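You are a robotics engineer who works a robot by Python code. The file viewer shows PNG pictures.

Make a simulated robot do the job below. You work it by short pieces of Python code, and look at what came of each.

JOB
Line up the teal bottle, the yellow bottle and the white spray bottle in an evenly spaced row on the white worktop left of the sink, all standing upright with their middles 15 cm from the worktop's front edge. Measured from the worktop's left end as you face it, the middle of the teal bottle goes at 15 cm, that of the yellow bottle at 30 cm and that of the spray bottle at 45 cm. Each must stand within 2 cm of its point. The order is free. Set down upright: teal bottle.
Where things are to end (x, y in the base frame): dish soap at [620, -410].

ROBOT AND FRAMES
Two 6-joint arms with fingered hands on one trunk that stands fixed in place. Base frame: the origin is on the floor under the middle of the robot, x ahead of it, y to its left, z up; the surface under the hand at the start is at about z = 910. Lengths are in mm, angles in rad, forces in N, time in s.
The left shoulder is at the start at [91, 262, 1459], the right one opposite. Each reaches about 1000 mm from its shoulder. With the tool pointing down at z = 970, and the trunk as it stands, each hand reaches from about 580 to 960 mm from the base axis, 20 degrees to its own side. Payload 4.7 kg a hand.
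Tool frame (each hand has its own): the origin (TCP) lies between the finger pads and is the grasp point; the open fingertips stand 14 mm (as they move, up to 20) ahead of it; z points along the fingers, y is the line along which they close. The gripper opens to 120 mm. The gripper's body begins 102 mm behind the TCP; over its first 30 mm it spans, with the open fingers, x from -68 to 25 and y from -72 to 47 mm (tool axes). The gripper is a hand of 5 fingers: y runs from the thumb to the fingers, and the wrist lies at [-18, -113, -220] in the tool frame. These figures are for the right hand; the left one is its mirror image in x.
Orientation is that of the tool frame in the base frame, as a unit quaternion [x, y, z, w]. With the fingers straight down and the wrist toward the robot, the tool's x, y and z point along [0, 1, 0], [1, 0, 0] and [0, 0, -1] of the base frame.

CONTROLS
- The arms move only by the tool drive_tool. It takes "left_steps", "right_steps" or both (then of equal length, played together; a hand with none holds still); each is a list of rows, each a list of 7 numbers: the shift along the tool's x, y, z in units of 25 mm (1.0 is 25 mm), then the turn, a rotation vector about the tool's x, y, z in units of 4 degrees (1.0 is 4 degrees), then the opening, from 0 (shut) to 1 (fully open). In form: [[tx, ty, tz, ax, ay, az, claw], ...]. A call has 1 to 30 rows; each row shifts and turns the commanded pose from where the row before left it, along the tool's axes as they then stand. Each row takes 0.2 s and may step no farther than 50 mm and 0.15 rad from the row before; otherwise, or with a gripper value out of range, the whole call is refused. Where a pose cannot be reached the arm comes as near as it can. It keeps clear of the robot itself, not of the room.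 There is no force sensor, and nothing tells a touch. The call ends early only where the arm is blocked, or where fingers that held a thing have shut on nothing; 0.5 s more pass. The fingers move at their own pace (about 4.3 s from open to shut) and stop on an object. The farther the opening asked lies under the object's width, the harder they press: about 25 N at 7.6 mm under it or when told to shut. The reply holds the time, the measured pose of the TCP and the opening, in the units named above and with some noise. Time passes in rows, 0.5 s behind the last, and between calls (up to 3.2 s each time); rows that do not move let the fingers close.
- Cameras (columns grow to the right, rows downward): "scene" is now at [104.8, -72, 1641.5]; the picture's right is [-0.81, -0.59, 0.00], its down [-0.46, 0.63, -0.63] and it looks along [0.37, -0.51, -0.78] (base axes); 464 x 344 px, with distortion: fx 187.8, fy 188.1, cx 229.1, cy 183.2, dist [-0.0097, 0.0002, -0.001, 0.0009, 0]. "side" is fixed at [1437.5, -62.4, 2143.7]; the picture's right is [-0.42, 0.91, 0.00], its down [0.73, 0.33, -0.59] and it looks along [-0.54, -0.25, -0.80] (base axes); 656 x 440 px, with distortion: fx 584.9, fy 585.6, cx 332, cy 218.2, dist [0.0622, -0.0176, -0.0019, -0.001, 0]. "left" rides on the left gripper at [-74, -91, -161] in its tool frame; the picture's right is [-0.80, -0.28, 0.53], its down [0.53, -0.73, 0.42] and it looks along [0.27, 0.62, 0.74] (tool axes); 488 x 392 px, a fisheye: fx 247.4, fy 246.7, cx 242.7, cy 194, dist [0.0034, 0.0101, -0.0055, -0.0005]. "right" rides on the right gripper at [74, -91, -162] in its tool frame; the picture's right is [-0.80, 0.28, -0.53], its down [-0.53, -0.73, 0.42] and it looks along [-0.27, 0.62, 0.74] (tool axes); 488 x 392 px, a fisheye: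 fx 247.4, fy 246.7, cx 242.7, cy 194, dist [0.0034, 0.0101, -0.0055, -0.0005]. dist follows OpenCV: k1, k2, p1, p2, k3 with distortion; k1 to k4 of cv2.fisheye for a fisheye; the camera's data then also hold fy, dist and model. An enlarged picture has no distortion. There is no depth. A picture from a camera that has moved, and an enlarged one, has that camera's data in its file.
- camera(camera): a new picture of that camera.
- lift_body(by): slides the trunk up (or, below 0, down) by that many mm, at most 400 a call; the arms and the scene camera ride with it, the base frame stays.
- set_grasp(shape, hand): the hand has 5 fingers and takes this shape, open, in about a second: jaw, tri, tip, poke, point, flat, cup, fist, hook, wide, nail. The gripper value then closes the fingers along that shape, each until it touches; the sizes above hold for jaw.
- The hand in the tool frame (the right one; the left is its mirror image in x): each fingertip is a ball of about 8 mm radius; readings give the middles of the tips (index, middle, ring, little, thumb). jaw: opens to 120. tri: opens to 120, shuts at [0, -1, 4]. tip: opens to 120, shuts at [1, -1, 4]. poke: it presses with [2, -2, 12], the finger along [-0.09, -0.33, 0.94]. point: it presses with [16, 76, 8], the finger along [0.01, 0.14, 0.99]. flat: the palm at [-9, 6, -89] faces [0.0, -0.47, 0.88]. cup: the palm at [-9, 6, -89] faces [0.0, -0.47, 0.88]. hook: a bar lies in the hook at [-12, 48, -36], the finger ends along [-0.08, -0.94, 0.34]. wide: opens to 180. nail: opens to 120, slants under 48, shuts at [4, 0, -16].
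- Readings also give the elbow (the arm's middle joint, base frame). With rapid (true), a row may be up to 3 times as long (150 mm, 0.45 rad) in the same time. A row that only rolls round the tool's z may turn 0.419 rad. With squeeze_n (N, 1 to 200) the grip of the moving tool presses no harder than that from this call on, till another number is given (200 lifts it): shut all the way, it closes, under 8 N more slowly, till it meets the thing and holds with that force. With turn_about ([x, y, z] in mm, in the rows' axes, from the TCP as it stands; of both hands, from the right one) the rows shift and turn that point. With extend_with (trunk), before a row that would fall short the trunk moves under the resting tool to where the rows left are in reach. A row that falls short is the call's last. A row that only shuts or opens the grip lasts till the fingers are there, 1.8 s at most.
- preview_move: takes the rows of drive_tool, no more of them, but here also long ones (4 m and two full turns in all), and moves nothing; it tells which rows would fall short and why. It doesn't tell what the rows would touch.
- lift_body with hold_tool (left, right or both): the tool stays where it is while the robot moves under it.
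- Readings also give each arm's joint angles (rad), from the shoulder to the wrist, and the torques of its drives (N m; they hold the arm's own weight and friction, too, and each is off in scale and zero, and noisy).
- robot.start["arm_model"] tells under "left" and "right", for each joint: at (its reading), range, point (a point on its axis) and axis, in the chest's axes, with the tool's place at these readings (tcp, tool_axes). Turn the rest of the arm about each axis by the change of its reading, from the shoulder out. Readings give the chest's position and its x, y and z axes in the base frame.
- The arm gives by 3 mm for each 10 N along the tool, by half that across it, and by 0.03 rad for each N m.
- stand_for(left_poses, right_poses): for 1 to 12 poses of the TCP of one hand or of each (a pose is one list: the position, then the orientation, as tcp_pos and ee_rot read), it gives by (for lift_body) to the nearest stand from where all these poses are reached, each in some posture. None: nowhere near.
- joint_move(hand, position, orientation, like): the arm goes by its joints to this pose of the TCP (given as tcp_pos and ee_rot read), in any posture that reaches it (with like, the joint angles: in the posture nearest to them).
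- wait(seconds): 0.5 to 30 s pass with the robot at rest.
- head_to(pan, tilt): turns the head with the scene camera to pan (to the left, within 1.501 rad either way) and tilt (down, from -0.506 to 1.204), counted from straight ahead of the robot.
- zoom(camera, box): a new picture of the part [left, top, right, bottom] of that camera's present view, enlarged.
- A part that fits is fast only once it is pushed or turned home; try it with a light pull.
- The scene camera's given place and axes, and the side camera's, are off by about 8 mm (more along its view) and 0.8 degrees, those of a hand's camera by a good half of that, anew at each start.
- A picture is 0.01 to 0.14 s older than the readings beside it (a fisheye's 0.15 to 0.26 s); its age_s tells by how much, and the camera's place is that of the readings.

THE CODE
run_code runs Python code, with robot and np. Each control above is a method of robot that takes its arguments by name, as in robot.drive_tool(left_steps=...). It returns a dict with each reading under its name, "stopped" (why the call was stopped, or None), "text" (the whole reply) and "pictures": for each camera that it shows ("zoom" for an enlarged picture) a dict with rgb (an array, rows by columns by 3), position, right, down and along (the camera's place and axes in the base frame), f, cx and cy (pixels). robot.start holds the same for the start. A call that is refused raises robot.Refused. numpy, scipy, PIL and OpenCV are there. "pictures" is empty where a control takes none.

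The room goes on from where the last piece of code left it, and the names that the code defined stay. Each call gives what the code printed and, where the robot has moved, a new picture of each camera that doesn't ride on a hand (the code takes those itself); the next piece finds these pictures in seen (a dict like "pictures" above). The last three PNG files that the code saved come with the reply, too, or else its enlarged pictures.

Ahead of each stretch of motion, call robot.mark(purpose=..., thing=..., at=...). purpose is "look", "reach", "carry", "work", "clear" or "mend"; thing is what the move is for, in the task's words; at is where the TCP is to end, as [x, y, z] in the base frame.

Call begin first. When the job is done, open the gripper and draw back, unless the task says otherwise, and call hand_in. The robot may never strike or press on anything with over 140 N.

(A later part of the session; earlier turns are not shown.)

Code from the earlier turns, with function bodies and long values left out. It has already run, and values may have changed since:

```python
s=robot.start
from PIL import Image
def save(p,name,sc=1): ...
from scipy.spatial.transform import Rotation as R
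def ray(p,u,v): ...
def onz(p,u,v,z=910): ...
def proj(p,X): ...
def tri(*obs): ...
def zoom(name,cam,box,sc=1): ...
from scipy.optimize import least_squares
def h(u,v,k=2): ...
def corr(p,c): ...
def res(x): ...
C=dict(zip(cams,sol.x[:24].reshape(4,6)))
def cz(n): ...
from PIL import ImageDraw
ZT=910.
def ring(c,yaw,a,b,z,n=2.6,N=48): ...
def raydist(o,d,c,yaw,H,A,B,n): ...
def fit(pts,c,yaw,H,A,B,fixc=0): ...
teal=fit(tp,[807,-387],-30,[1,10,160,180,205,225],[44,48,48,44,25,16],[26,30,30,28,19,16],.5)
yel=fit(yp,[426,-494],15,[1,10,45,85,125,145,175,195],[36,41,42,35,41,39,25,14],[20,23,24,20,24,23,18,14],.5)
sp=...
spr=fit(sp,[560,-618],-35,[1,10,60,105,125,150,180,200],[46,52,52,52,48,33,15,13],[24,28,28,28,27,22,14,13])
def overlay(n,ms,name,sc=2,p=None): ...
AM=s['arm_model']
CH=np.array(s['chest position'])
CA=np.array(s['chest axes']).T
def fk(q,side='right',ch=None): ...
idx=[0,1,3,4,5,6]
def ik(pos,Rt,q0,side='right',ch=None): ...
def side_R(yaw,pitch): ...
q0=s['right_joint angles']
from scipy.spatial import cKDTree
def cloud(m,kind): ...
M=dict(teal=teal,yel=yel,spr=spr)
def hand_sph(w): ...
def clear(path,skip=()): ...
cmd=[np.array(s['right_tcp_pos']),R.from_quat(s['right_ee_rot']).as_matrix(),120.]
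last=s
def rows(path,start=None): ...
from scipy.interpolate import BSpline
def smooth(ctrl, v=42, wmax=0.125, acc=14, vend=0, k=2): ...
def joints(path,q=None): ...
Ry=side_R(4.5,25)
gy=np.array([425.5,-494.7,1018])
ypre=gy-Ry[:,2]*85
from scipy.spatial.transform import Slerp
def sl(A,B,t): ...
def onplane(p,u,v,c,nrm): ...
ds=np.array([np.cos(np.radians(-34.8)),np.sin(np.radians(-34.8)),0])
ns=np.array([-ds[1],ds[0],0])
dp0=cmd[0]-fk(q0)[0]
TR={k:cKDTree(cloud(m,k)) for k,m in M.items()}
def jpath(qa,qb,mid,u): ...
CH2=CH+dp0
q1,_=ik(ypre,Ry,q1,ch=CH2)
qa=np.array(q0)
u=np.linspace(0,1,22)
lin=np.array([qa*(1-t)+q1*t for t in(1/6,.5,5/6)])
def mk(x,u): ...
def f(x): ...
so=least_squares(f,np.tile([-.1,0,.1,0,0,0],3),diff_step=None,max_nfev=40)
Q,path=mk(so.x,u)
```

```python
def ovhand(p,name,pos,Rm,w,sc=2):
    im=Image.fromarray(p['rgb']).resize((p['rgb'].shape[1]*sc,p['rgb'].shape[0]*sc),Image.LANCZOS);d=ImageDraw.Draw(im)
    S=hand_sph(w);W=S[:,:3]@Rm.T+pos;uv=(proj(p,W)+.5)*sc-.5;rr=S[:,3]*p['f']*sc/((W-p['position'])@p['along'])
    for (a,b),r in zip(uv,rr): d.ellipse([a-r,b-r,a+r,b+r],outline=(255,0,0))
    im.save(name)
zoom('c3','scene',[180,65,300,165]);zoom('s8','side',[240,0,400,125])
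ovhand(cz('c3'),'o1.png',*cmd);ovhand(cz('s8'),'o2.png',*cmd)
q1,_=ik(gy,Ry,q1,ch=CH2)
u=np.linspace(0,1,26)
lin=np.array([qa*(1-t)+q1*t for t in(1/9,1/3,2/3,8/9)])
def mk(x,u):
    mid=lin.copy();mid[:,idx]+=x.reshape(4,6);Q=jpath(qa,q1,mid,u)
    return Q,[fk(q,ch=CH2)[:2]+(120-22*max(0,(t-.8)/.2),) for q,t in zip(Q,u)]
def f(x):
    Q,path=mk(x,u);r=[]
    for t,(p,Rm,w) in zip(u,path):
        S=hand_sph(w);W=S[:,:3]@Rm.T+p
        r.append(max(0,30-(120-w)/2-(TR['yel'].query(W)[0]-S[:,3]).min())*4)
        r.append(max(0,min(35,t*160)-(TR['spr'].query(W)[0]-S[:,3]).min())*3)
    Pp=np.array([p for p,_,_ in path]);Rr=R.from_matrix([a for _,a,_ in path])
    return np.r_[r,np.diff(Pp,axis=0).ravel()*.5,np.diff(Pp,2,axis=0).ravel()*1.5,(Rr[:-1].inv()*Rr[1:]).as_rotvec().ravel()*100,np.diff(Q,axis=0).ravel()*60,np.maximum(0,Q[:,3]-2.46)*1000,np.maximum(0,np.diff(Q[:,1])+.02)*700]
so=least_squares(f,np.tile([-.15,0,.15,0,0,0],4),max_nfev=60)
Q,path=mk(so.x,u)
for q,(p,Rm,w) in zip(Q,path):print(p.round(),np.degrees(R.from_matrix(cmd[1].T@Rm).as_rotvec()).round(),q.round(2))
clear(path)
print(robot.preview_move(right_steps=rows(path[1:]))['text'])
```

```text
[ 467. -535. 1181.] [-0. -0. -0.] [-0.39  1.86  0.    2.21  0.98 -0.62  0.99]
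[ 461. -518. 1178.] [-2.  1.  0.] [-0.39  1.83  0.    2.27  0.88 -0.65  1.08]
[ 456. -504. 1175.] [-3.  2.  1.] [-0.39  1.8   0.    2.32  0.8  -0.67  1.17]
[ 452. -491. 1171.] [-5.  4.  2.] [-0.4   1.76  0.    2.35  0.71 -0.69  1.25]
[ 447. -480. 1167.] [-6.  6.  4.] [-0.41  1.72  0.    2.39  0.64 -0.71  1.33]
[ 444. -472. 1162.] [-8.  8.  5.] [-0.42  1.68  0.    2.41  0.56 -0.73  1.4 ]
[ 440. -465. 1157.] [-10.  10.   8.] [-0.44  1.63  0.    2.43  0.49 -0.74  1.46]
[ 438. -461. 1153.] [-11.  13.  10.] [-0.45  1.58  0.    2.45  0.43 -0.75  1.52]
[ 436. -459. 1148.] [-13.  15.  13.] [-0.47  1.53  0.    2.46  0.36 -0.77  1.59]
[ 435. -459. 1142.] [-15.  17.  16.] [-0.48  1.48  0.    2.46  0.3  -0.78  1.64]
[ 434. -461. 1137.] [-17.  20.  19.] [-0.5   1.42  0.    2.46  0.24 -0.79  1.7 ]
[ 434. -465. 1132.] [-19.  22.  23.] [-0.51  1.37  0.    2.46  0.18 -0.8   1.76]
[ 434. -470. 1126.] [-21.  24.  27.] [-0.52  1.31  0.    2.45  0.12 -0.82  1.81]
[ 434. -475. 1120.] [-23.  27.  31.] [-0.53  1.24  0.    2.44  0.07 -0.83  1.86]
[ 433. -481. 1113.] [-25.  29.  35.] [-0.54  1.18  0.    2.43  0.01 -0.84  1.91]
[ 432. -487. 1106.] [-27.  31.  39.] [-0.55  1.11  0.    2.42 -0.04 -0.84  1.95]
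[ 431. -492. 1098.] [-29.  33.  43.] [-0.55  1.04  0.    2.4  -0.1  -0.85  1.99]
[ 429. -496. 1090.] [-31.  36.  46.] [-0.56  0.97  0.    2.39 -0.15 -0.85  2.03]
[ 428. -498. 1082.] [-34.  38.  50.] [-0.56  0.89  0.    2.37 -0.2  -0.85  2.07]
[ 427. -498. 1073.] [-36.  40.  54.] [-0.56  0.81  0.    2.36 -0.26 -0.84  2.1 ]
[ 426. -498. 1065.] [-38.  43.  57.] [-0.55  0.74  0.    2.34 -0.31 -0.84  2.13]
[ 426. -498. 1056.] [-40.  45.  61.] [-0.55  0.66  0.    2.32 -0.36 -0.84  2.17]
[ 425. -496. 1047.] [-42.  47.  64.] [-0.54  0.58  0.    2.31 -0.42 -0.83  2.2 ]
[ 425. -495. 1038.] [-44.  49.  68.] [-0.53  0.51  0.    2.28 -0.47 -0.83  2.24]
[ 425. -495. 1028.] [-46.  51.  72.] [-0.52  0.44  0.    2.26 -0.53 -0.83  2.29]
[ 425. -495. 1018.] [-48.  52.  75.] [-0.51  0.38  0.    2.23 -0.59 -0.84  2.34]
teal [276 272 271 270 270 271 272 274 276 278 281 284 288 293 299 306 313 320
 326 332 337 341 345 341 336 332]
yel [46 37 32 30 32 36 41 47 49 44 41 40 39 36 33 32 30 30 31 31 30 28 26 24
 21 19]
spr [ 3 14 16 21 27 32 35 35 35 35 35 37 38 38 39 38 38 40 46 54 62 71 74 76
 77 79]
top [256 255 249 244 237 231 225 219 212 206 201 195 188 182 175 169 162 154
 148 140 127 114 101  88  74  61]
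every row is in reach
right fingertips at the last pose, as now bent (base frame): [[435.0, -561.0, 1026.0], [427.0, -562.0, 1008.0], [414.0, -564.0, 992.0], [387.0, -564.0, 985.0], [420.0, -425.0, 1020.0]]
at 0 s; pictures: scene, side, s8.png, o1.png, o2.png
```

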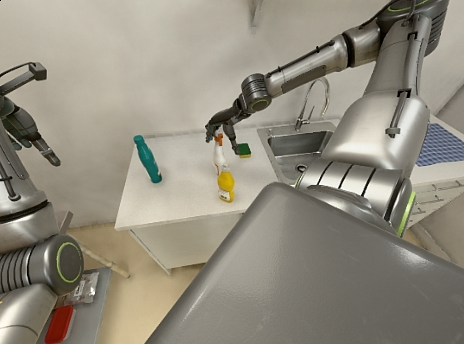

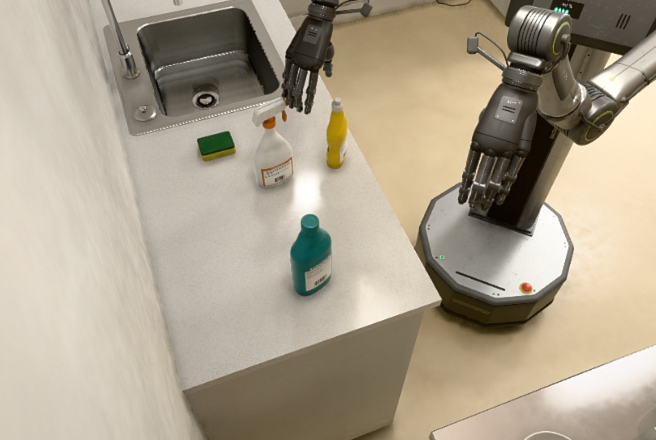

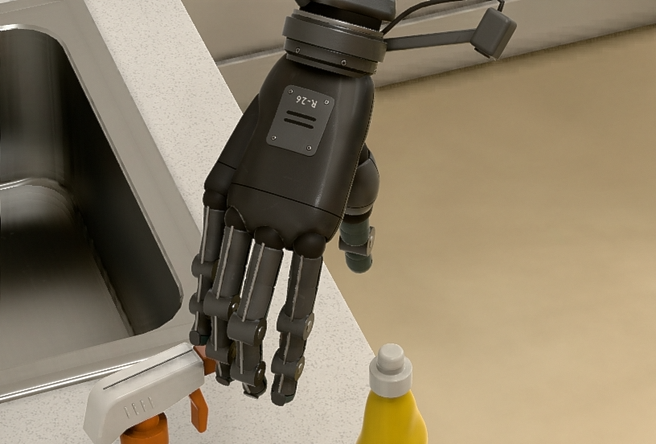

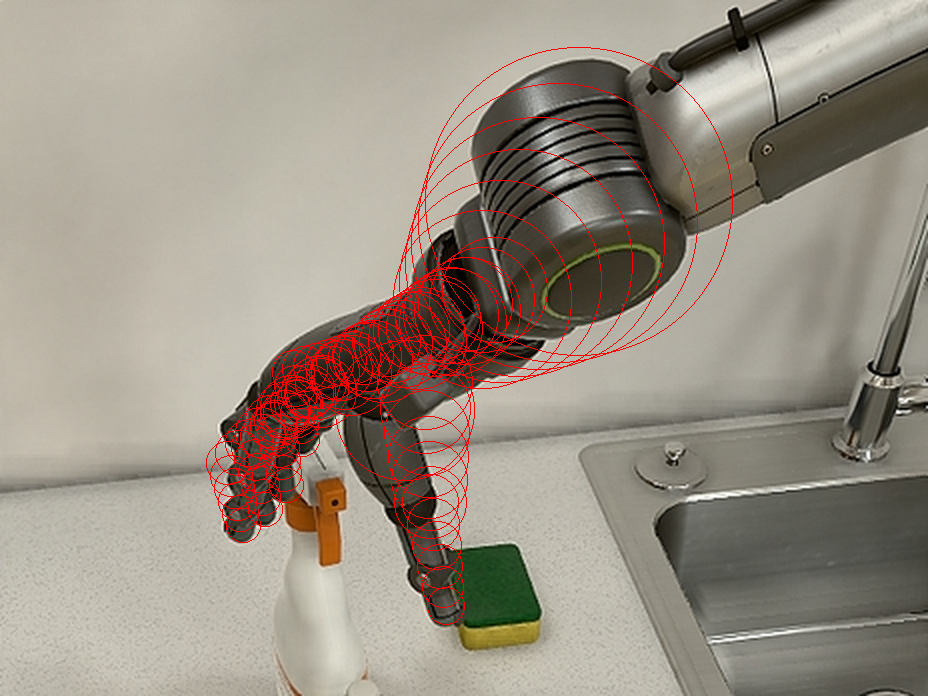

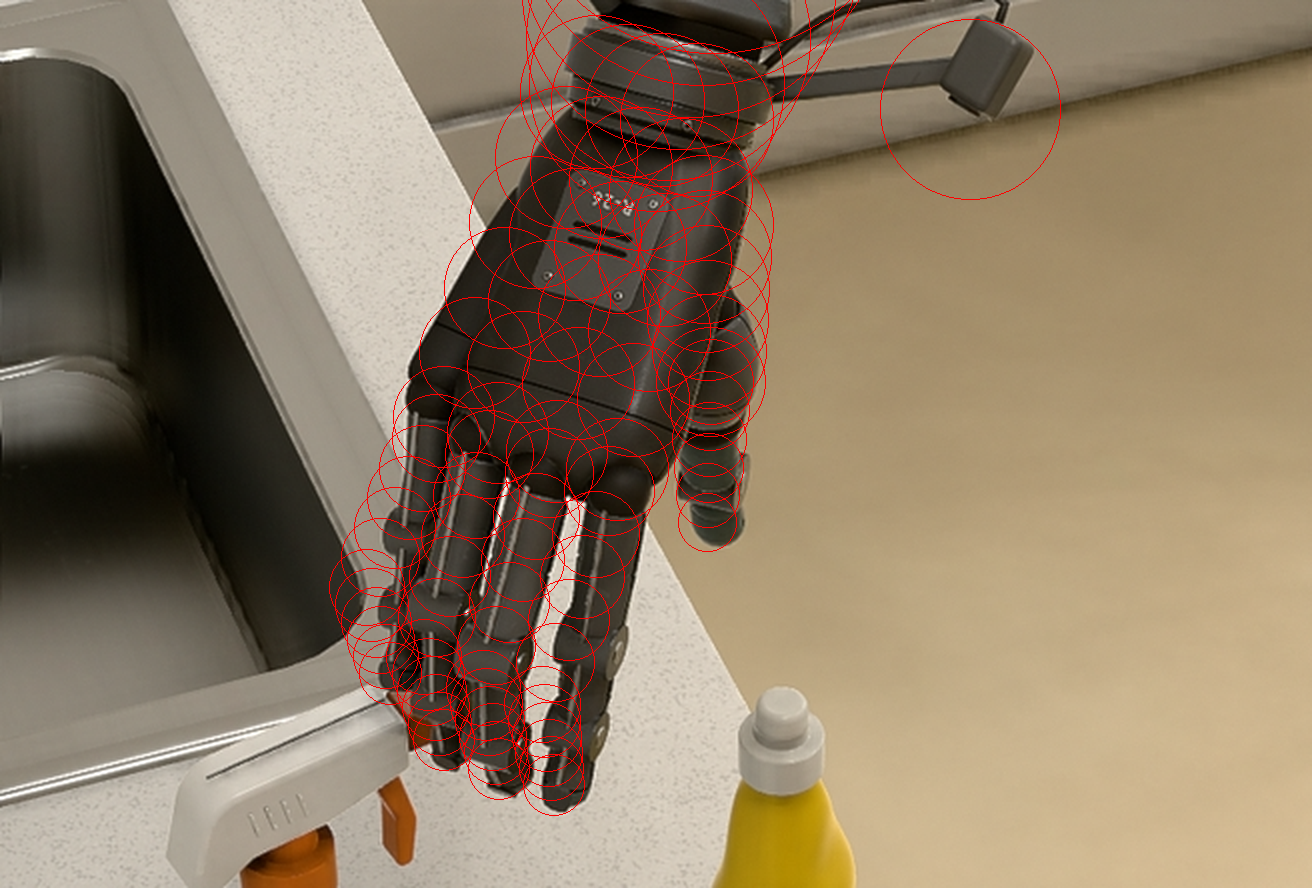

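```python
def hand_sph(w):
    S=[];y=w/2+8
    def seg(a,b,r0,r1,n=6):
        for t in np.linspace(0,1,n): S.append(np.r_[np.array(a)*(1-t)+np.array(b)*t,r0*(1-t)+r1*t])
    for x,z in[(7,4),(-13,5),(-33,0),(-51,-22)]:
        seg([x,y,z],[x*1.05,max(y+3,45),z-40],10,12);seg([x*1.05,max(y+3,45),z-40],[x*1.05+3,28,-88],12,14)
        seg([x*1.05+3,22,-92],[x*.6-6,-65,-160],16,24)
    seg([0,-y,2],[3,-25-y*.38,-45],10,13);seg([3,-25-y*.38,-45],[5,-30,-105],15,20)
    seg([-18,-70,-165],[-18,-113,-220],38,55)
    S.append([78,-95,-168,24])
    return np.array(S)
N=21;tt=np.arange(1,N+1)/N
vv=np.minimum(1,np.minimum((np.arange(N)+.6)/2.5,(N-np.arange(N)-.4)/3));uu=np.cumsum(vv)/vv.sum()
Q,path=mk(so.x,np.clip(uu,0,1));clear(path)
txt=robot.preview_move(right_steps=rows(path))['text'];print(txt)
def show(r):
    print(r['stopped'],r['t'],'pos',r['right_tcp_pos'],'cmd',cmd[0].round(1),'rot err deg',np.degrees((R.from_quat(r['right_ee_rot'])*R.from_matrix(cmd[1]).inv()).as_rotvec()).round(2),'w',r['right_grip_width'])
    print(r['right_fingertips'],r['right_joint angles'],r['right_joint torques'],r['right_elbow'],r['chest position'],r['left_tcp_pos'])
def go(path,**kw):
    global cmd,last
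    r=robot.drive_tool(right_steps=rows(path),**kw);cmd=list(path[-1]);last=r;show(r)
    if r['stopped']: print(r['text'])
    return r
cy=min((TR['yel'].query(hand_sph(w)[:,:3]@Rm.T+p)[0]-hand_sph(w)[:,3]).min() for p,Rm,w in path)
if 'every row' in txt and cy>15:
    robot.mark(purpose='reach',thing='yellow bottle',at=[float(a) for a in gy])
    r=go(path);print(r['text'])
    save(robot.camera(camera='right')['pictures']['right'],'r.png',2);zoom('s6b','side',[270,70,420,190],2)
```

```text
teal [274 272 270 270 271 273 276 279 283 288 295 304 314 323 331 337 343 341
 336 333 332]
yel [43 36 30 31 37 44 47 43 39 38 33 32 29 30 27 25 22 19 17 15 14]
spr [ 7 14 18 26 33 36 36 37 39 40 40 40 39 44 53 63 73 75 77 78 79]
top [256 254 246 238 230 221 213 205 197 188 180 170 161 152 142 125 108  90
  74  65  61]
every row is in reach
right fingertips at the last pose, as now bent (base frame): [[435.0, -561.0, 1027.0], [427.0, -561.0, 1008.0], [415.0, -563.0, 992.0], [387.0, -564.0, 985.0], [420.0, -425.0, 1021.0]]
at 0 s; pictures: scene, side
```

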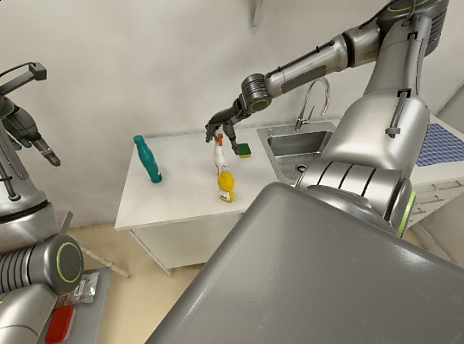

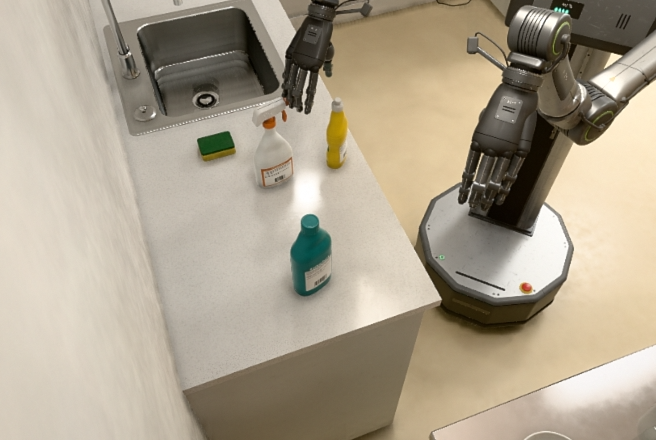

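```python
robot.mark(purpose='reach',thing='yellow bottle',at=[float(a) for a in gy])
r=go(path);print(r['text'])
pr=robot.camera(camera='right')['pictures']['right'];overlay(None,[yel,spr,teal],'r.png',2,corr(pr,C['right']));zoom('s6b','side',[270,70,420,190],2)
```

```text
None 5.5 pos [423.0, -494.1, 1023.0] cmd [ 425.5 -494.7 1018. ] rot err deg [ 0.06  0.1  -0.11] w 96.3
[[7.3, 57.4, 5.0], [-12.8, 58.0, 4.6], [-33.5, 58.3, -0.6], [-51.3, 59.1, -18.1], [-0.3, -57.8, 3.5]] [-0.515, 0.386, 0.0, 2.238, -0.59, -0.841, 2.346] [-2.05, 8.9, -1.08, 8.66, -1.58, 1.08, -0.01] [-121.9, -414.7, 1088.0] [3.5, -3.4, 1444.3] [701.1, -103.3, 1342.5]
t: 5.5
left_tcp_pos: [701.1, -103.3, 1342.5]
left_ee_rot: [0.707, 0.707, -0.001, -0.001]
left_grip_width: 119.7
left_shape: jaw
left_fingertips: [[-7.5, 68.3, 4.0], [13.3, 67.4, 4.6], [33.0, 69.0, 0.2], [50.8, 67.4, -22.1], [-0.3, -69.2, 3.3]]
left_joint angles: [1.239, -0.339, 0.0, 1.447, -0.333, -2.007, 0.384]
left_joint torques: [27.09, 1.87, 0.28, 7.82, -0.13, 1.51, -0.13]
left_elbow: [423.3, 41.4, 1306.8]
right_tcp_pos: [423.0, -494.1, 1023.0]
right_ee_rot: [0.843, 0.032, 0.536, -0.021]
right_grip_width: 96.3
right_shape: jaw
right_fingertips: [[7.3, 57.4, 5.0], [-12.8, 58.0, 4.6], [-33.5, 58.3, -0.6], [-51.3, 59.1, -18.1], [-0.3, -57.8, 3.5]]
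right_joint angles: [-0.515, 0.386, 0.0, 2.238, -0.59, -0.841, 2.346]
right_joint torques: [-2.05, 8.9, -1.08, 8.66, -1.58, 1.08, -0.01]
right_elbow: [-121.9, -414.7, 1088.0]
right joints allow a turn about the tool's z of: [0.873, -1.047]
trunk travel left (down, up): [-922.0, 18.0]
chest position: [3.5, -3.4, 1444.3]
chest axes: [[1.0, 0.0, -0.0026], [0.0, 1.0, 0.0022], [0.0026, -0.0022, 1.0]]
head pan, tilt: [-0.941, 0.887]
at 6 s; pictures: scene, side, r.png, s6b.png
```

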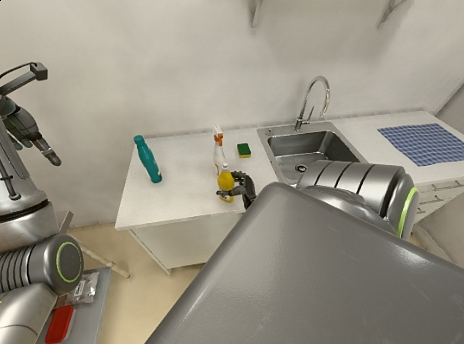

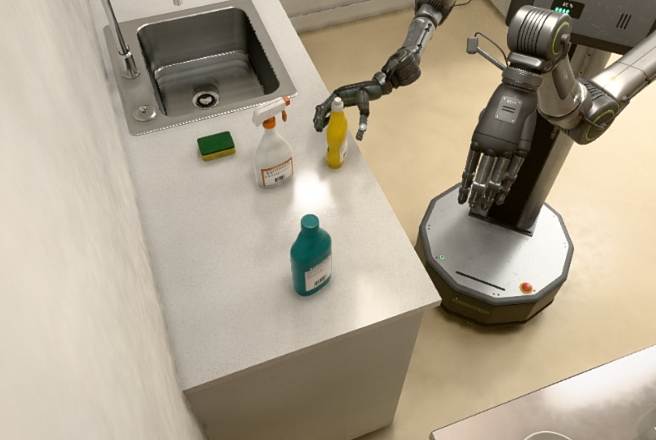

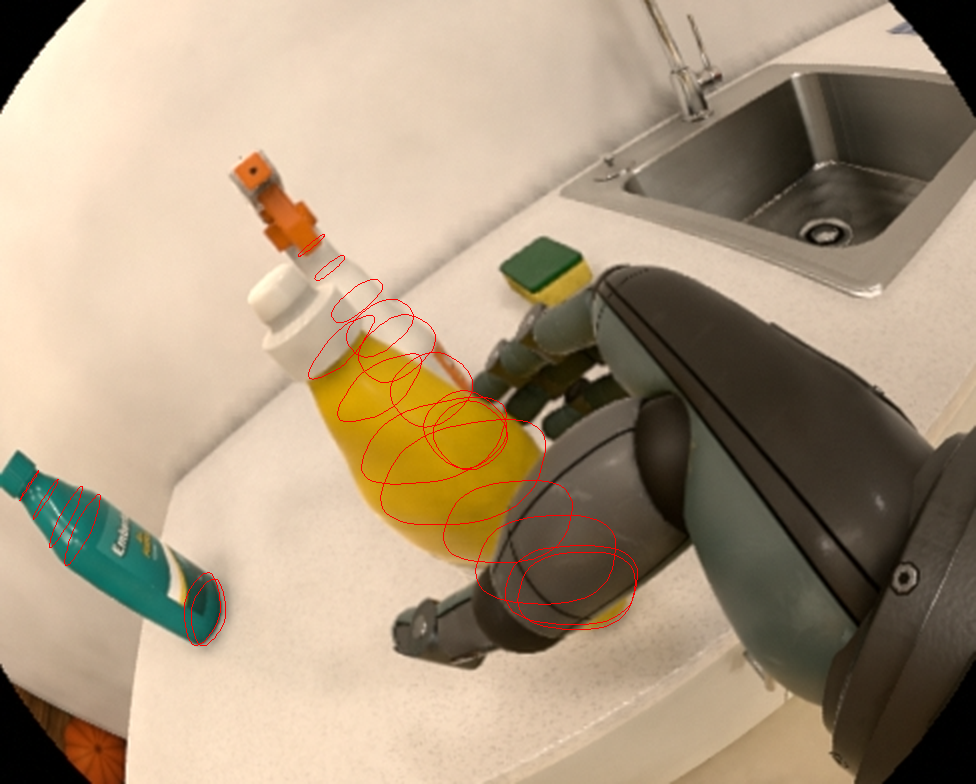

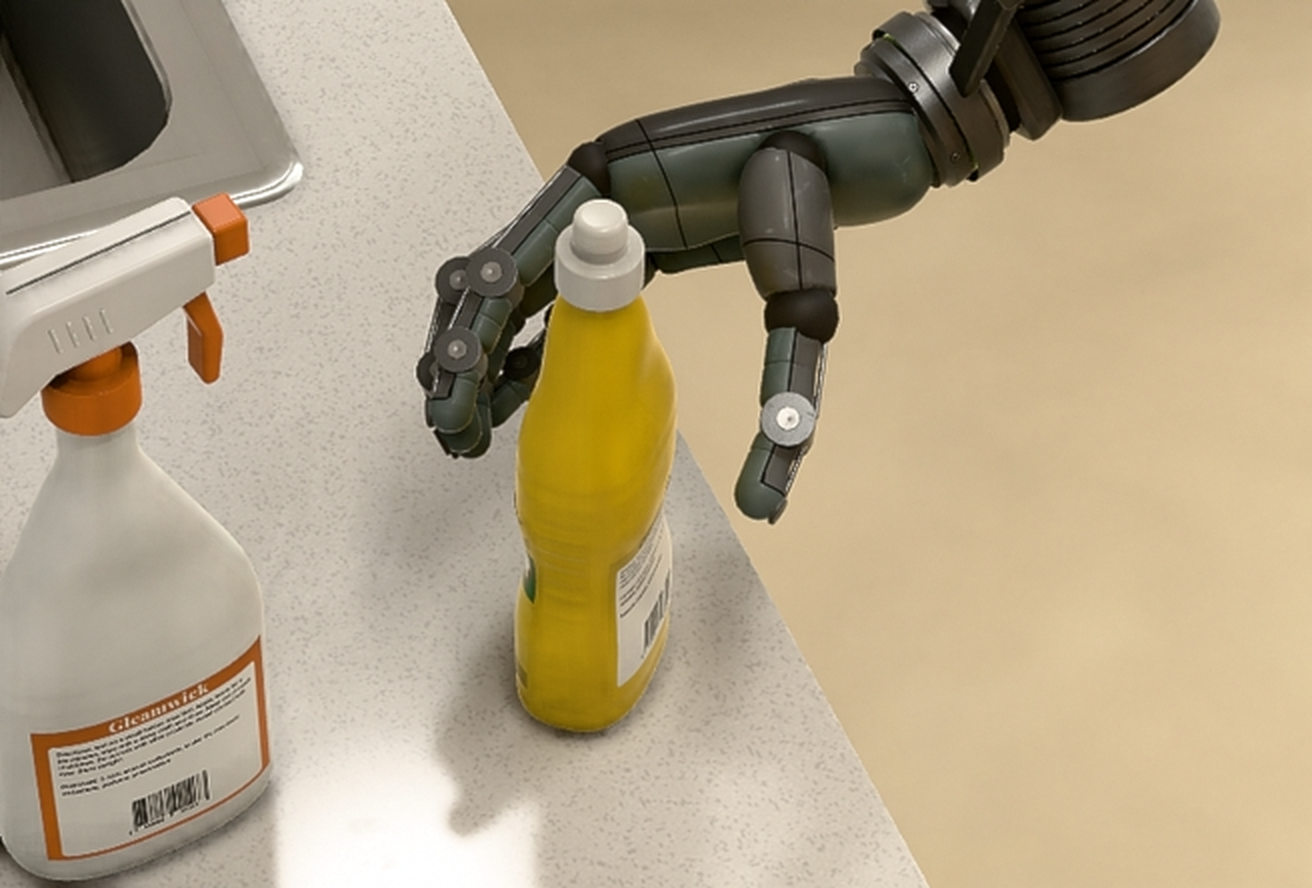

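```python
def sync(w=None):
    global cmd
    cmd=[np.array(last['right_tcp_pos']),cmd[1],cmd[2] if w is None else w]
sync()
r=go([(cmd[0],cmd[1],0)])
pr=robot.camera(camera='right')['pictures']['right'];overlay(None,[yel,spr,teal],'r.png',2,corr(pr,C['right']));zoom('s6b','side',[270,70,420,190],2)
```

```text
None 8.3 pos [423.4, -493.9, 1022.8] cmd [ 423.  -494.1 1023. ] rot err deg [-0.13  0.1   0.18] w 43.8
[[6.7, 31.7, 3.4], [-12.5, 32.4, 5.2], [-33.8, 27.9, -0.2], [-49.8, 29.3, -14.1], [1.4, -29.1, 3.4]] [-0.515, 0.384, 0.0, 2.236, -0.593, -0.84, 2.344] [-2.81, 9.21, -0.96, 8.9, -1.46, 1.14, 0.13] [-119.8, -415.2, 1090.8] [3.7, -3.5, 1444.3] [701.2, -103.3, 1342.4]
at 8 s; pictures: scene, side, r.png, s6b.png
```

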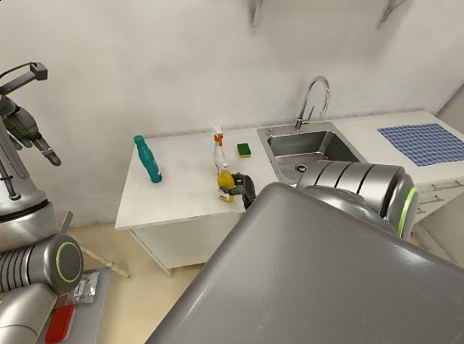

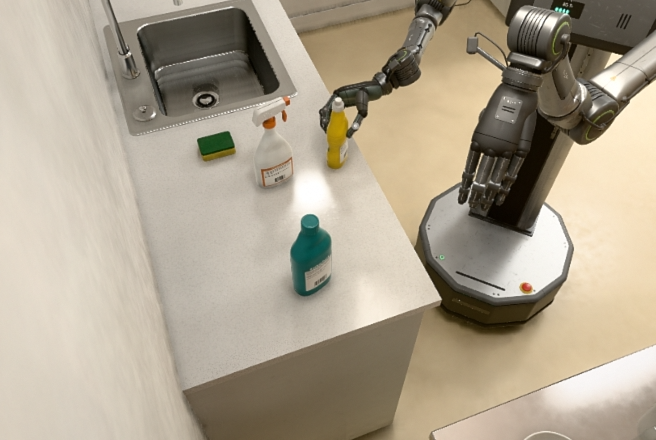

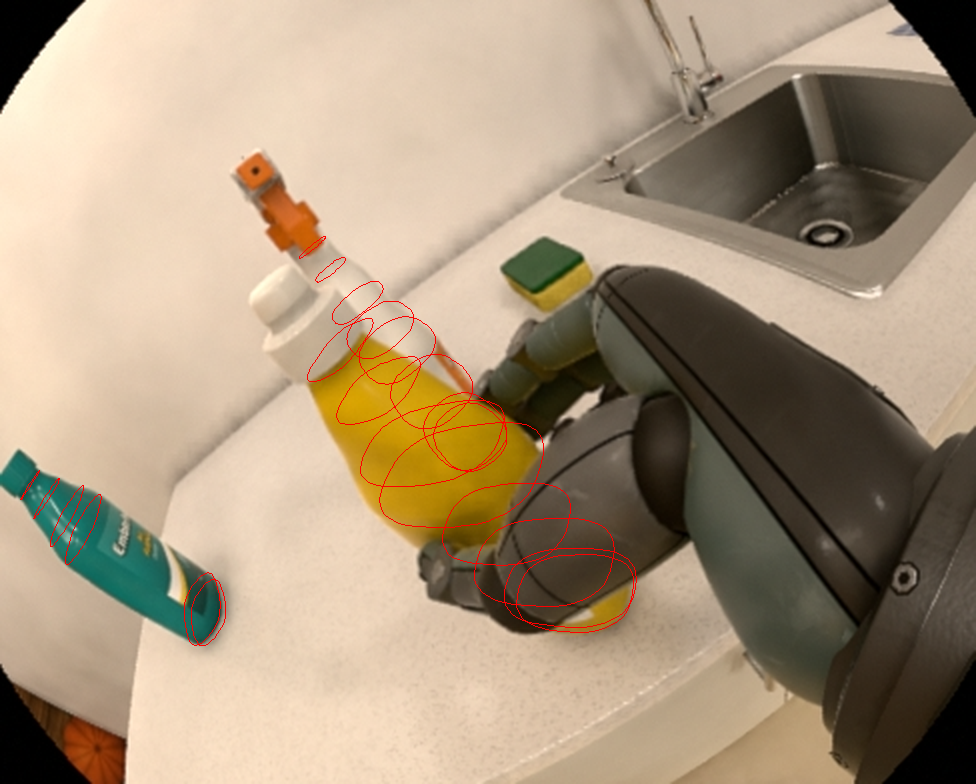

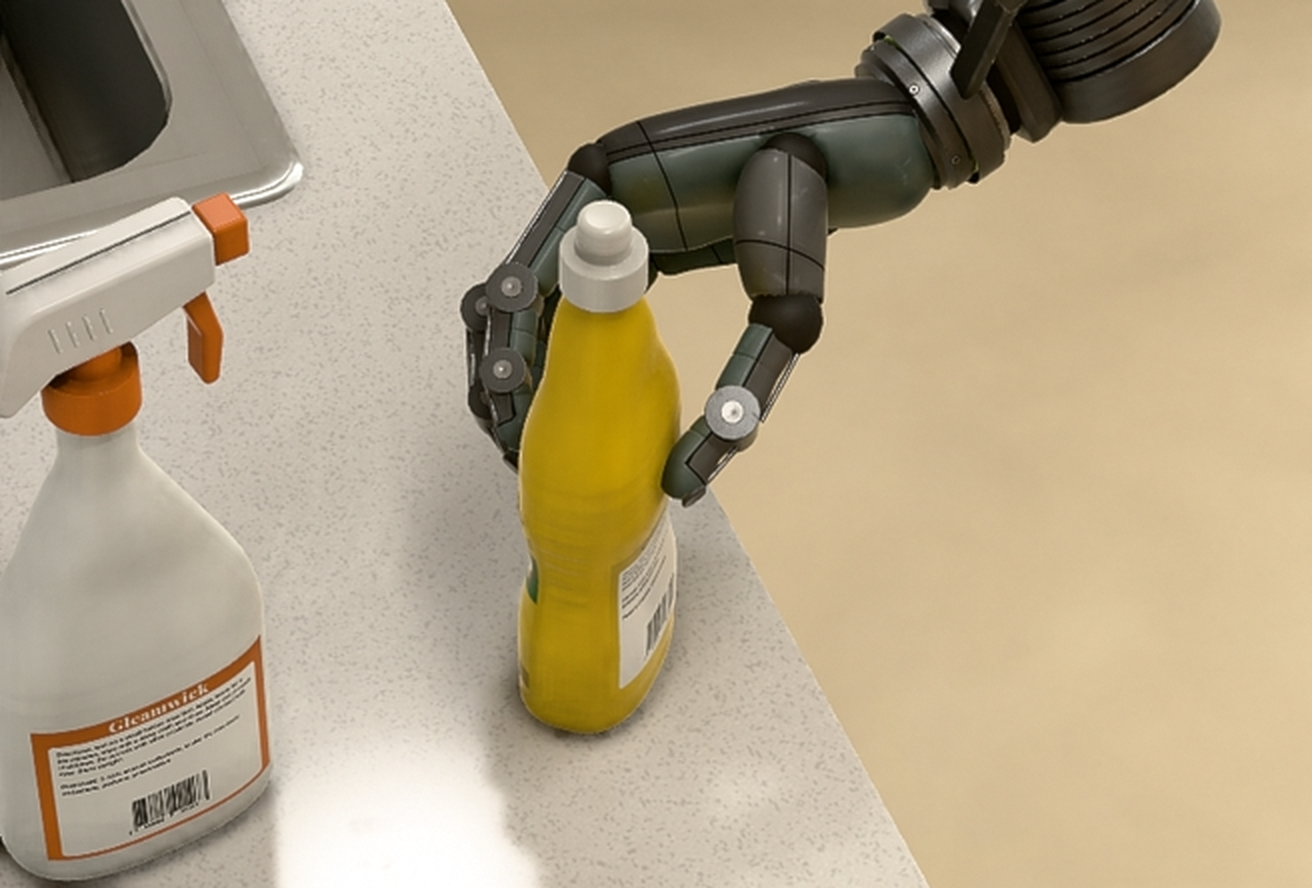

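```python
sync()
TG=dict(teal=np.array([724.8,-300.8]),yel=np.array([618.8,-407.]),spr=np.array([512.8,-513.1]))
zg=cmd[0][2];R30=side_R(-30,25)
off=R30@cmd[1].T@np.array([2,.4,0])
end=np.r_[TG['yel'],zg+10]-off;up=np.array([0,0,1.])
path=smooth([tuple(cmd),(cmd[0]+up*45,cmd[1],0),(end+up*35,R30,0),(end,R30,0)],v=32,acc=10)
clear(path,skip=['yel']);txt=robot.preview_move(right_steps=rows(path))['text'];print(txt)
if 'every row' in txt:
    robot.mark(purpose='carry',thing='yellow bottle',at=[float(a) for a in end-up*10])
    r=go(path)
    y2=dict(yel);y2['c']=TG['yel'];y2['yaw']=-30
    pr=robot.camera(camera='right')['pictures']['right'];overlay(None,[y2,spr,teal],'r.png',2,corr(pr,C['right']));zoom('s9','side',[240,120,420,270],2);overlay('s9',[y2],'s9.png');zoom('c9','scene',[130,130,240,220],2)
```

```text
teal [340 334 315 284 253 221 190 164 145 133 130 129]
spr [114 114 103  90  87  92 106 124 137 142 143 143]
top [ 71  85 100 108 111 111 109 104  97  88  79  76]
every row is in reach
right fingertips at the last pose, as now bent (base frame): [[606.0, -437.0, 1037.0], [600.0, -433.0, 1018.0], [590.0, -423.0, 1002.0], [573.0, -414.0, 993.0], [634.0, -382.0, 1032.0]]
None 11.3 pos [617.3, -406.6, 1031.2] cmd [ 616.9 -406.2 1032.8] rot err deg [0.22 0.13 0.17] w 42.4
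[[6.0, 31.6, 4.8], [-12.5, 31.1, 5.1], [-33.8, 27.9, -0.2], [-49.8, 29.3, -14.1], [-0.1, -29.8, 2.7]] [0.169, -0.11, 0.0, 1.758, -1.243, -1.4, 2.429] [15.85, 0.33, -1.16, 10.82, -2.9, 1.43, 0.22] [169.1, -216.8, 1031.9] [6.8, -1.4, 1444.2] [701.6, -103.4, 1342.3]
at 11 s; pictures: scene, side, r.png, s9.png, c9.png
```

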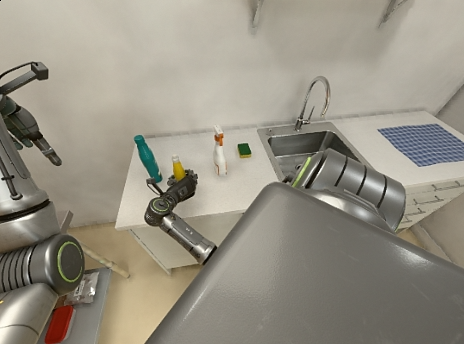

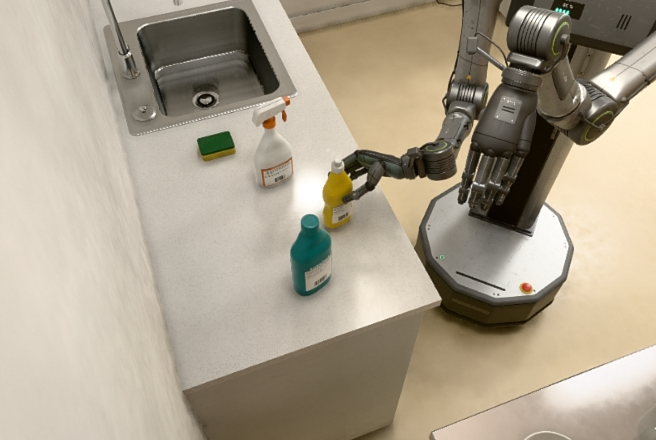

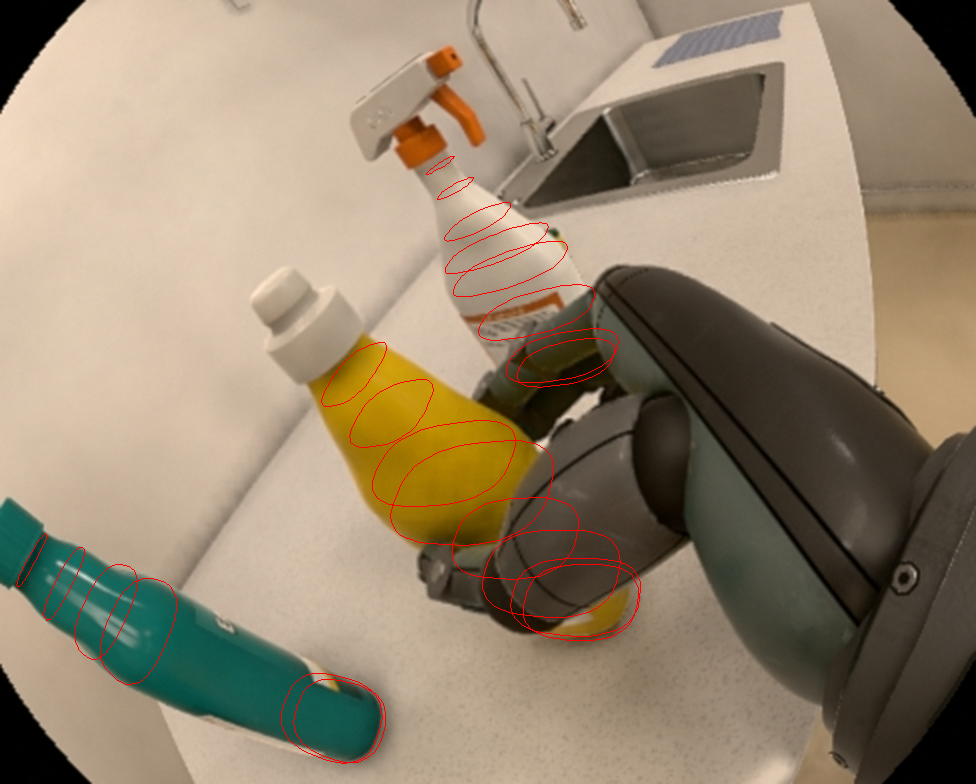

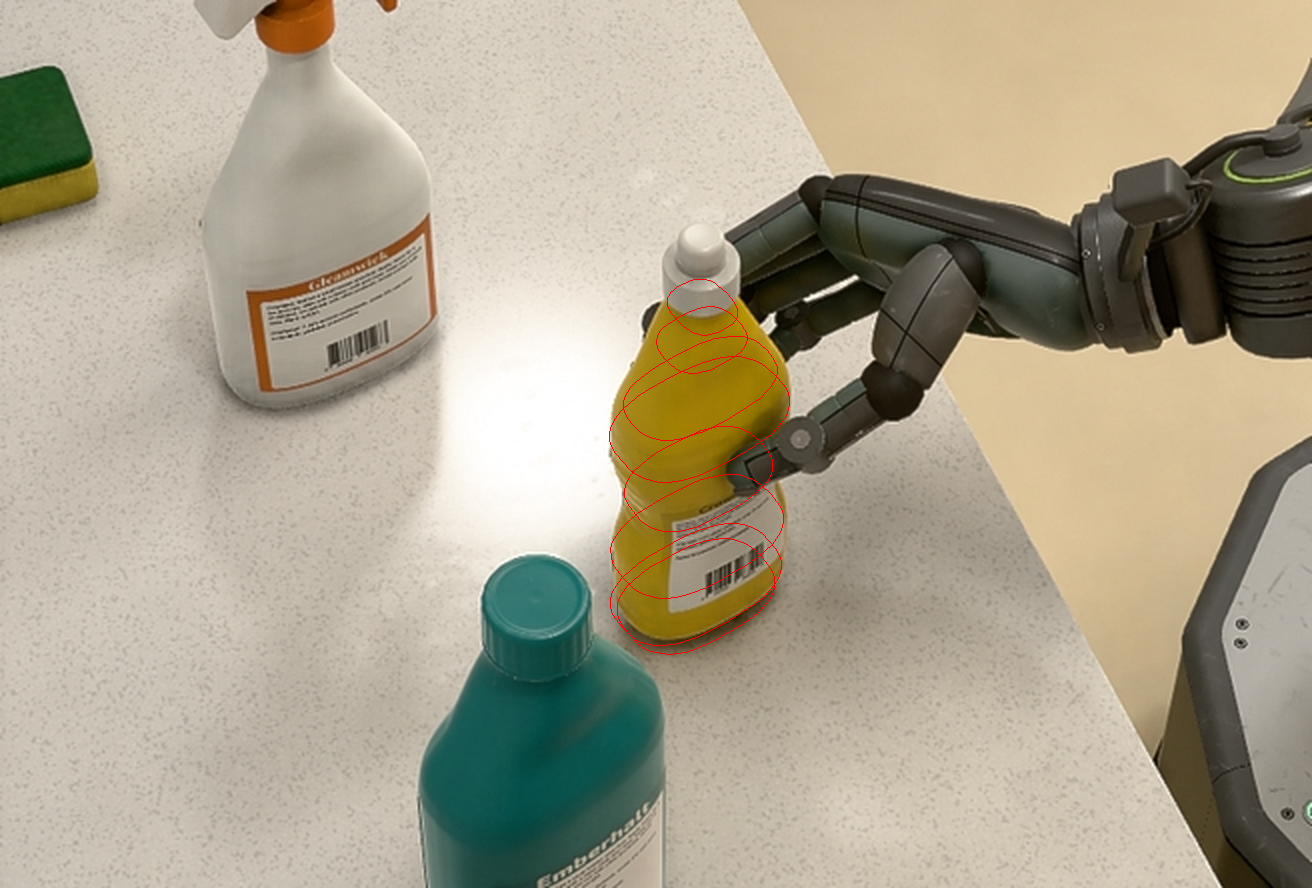

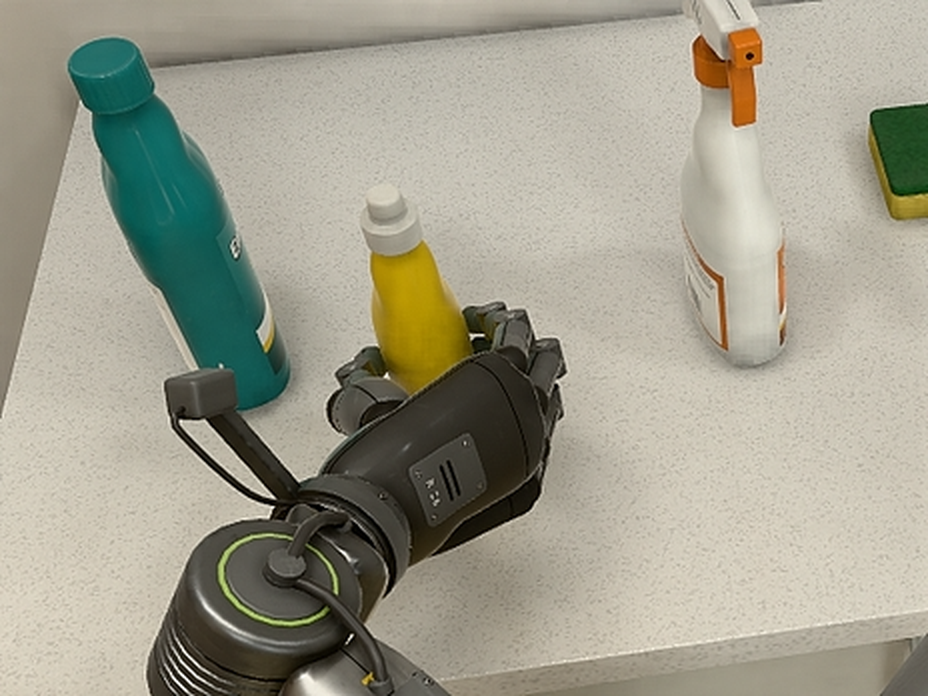

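```python
sync()
p0=cmd[0].copy();dz=p0[2]-zg+1.2
r=go([(p0-up*dz*t,cmd[1],0) for t in(.45,.82,1)])
robot.mark(purpose='clear',thing='yellow bottle',at=[float(a) for a in cmd[0]])
r=go([(cmd[0],cmd[1],88)])
pr=robot.camera(camera='right')['pictures']['right'];overlay(None,[y2,spr,teal],'r.png',2,corr(pr,C['right']));zoom('s9','side',[240,120,420,270],2);overlay('s9',[y2],'s9.png');zoom('c9','scene',[130,130,240,220],2)
```

```text
None 12.2 pos [616.9, -406.9, 1022.0] cmd [ 617.3 -406.6 1021.6] rot err deg [ 0.09 -0.    0.1 ] w 42.3
[[6.7, 32.3, 3.8], [-12.5, 31.1, 5.1], [-33.8, 27.9, -0.2], [-49.8, 29.3, -14.1], [-0.1, -29.8, 2.7]] [0.162, -0.112, 0.0, 1.735, -1.25, -1.388, 2.457] [14.71, -0.54, -1.11, 9.51, -2.72, 1.23, 0.25] [167.4, -215.1, 1028.3] [6.8, -1.4, 1444.3] [701.5, -103.4, 1342.3]
None 14.0 pos [616.0, -404.0, 1021.8] cmd [ 617.3 -406.6 1021.6] rot err deg [ 0.09 -0.    0.1 ] w 87.8
[[6.3, 52.7, 5.1], [-12.8, 53.0, 4.9], [-32.8, 53.2, 1.4], [-51.0, 54.8, -16.5], [-0.4, -52.4, 3.1]] [0.162, -0.113, 0.0, 1.733, -1.25, -1.388, 2.459] [13.21, -0.72, -1.33, 8.05, -1.95, 0.78, 0.03] [167.4, -215.1, 1028.3] [5.2, -1.7, 1444.3] [701.2, -103.2, 1342.4]
at 14 s; pictures: scene, side, r.png, s9.png, c9.png
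```

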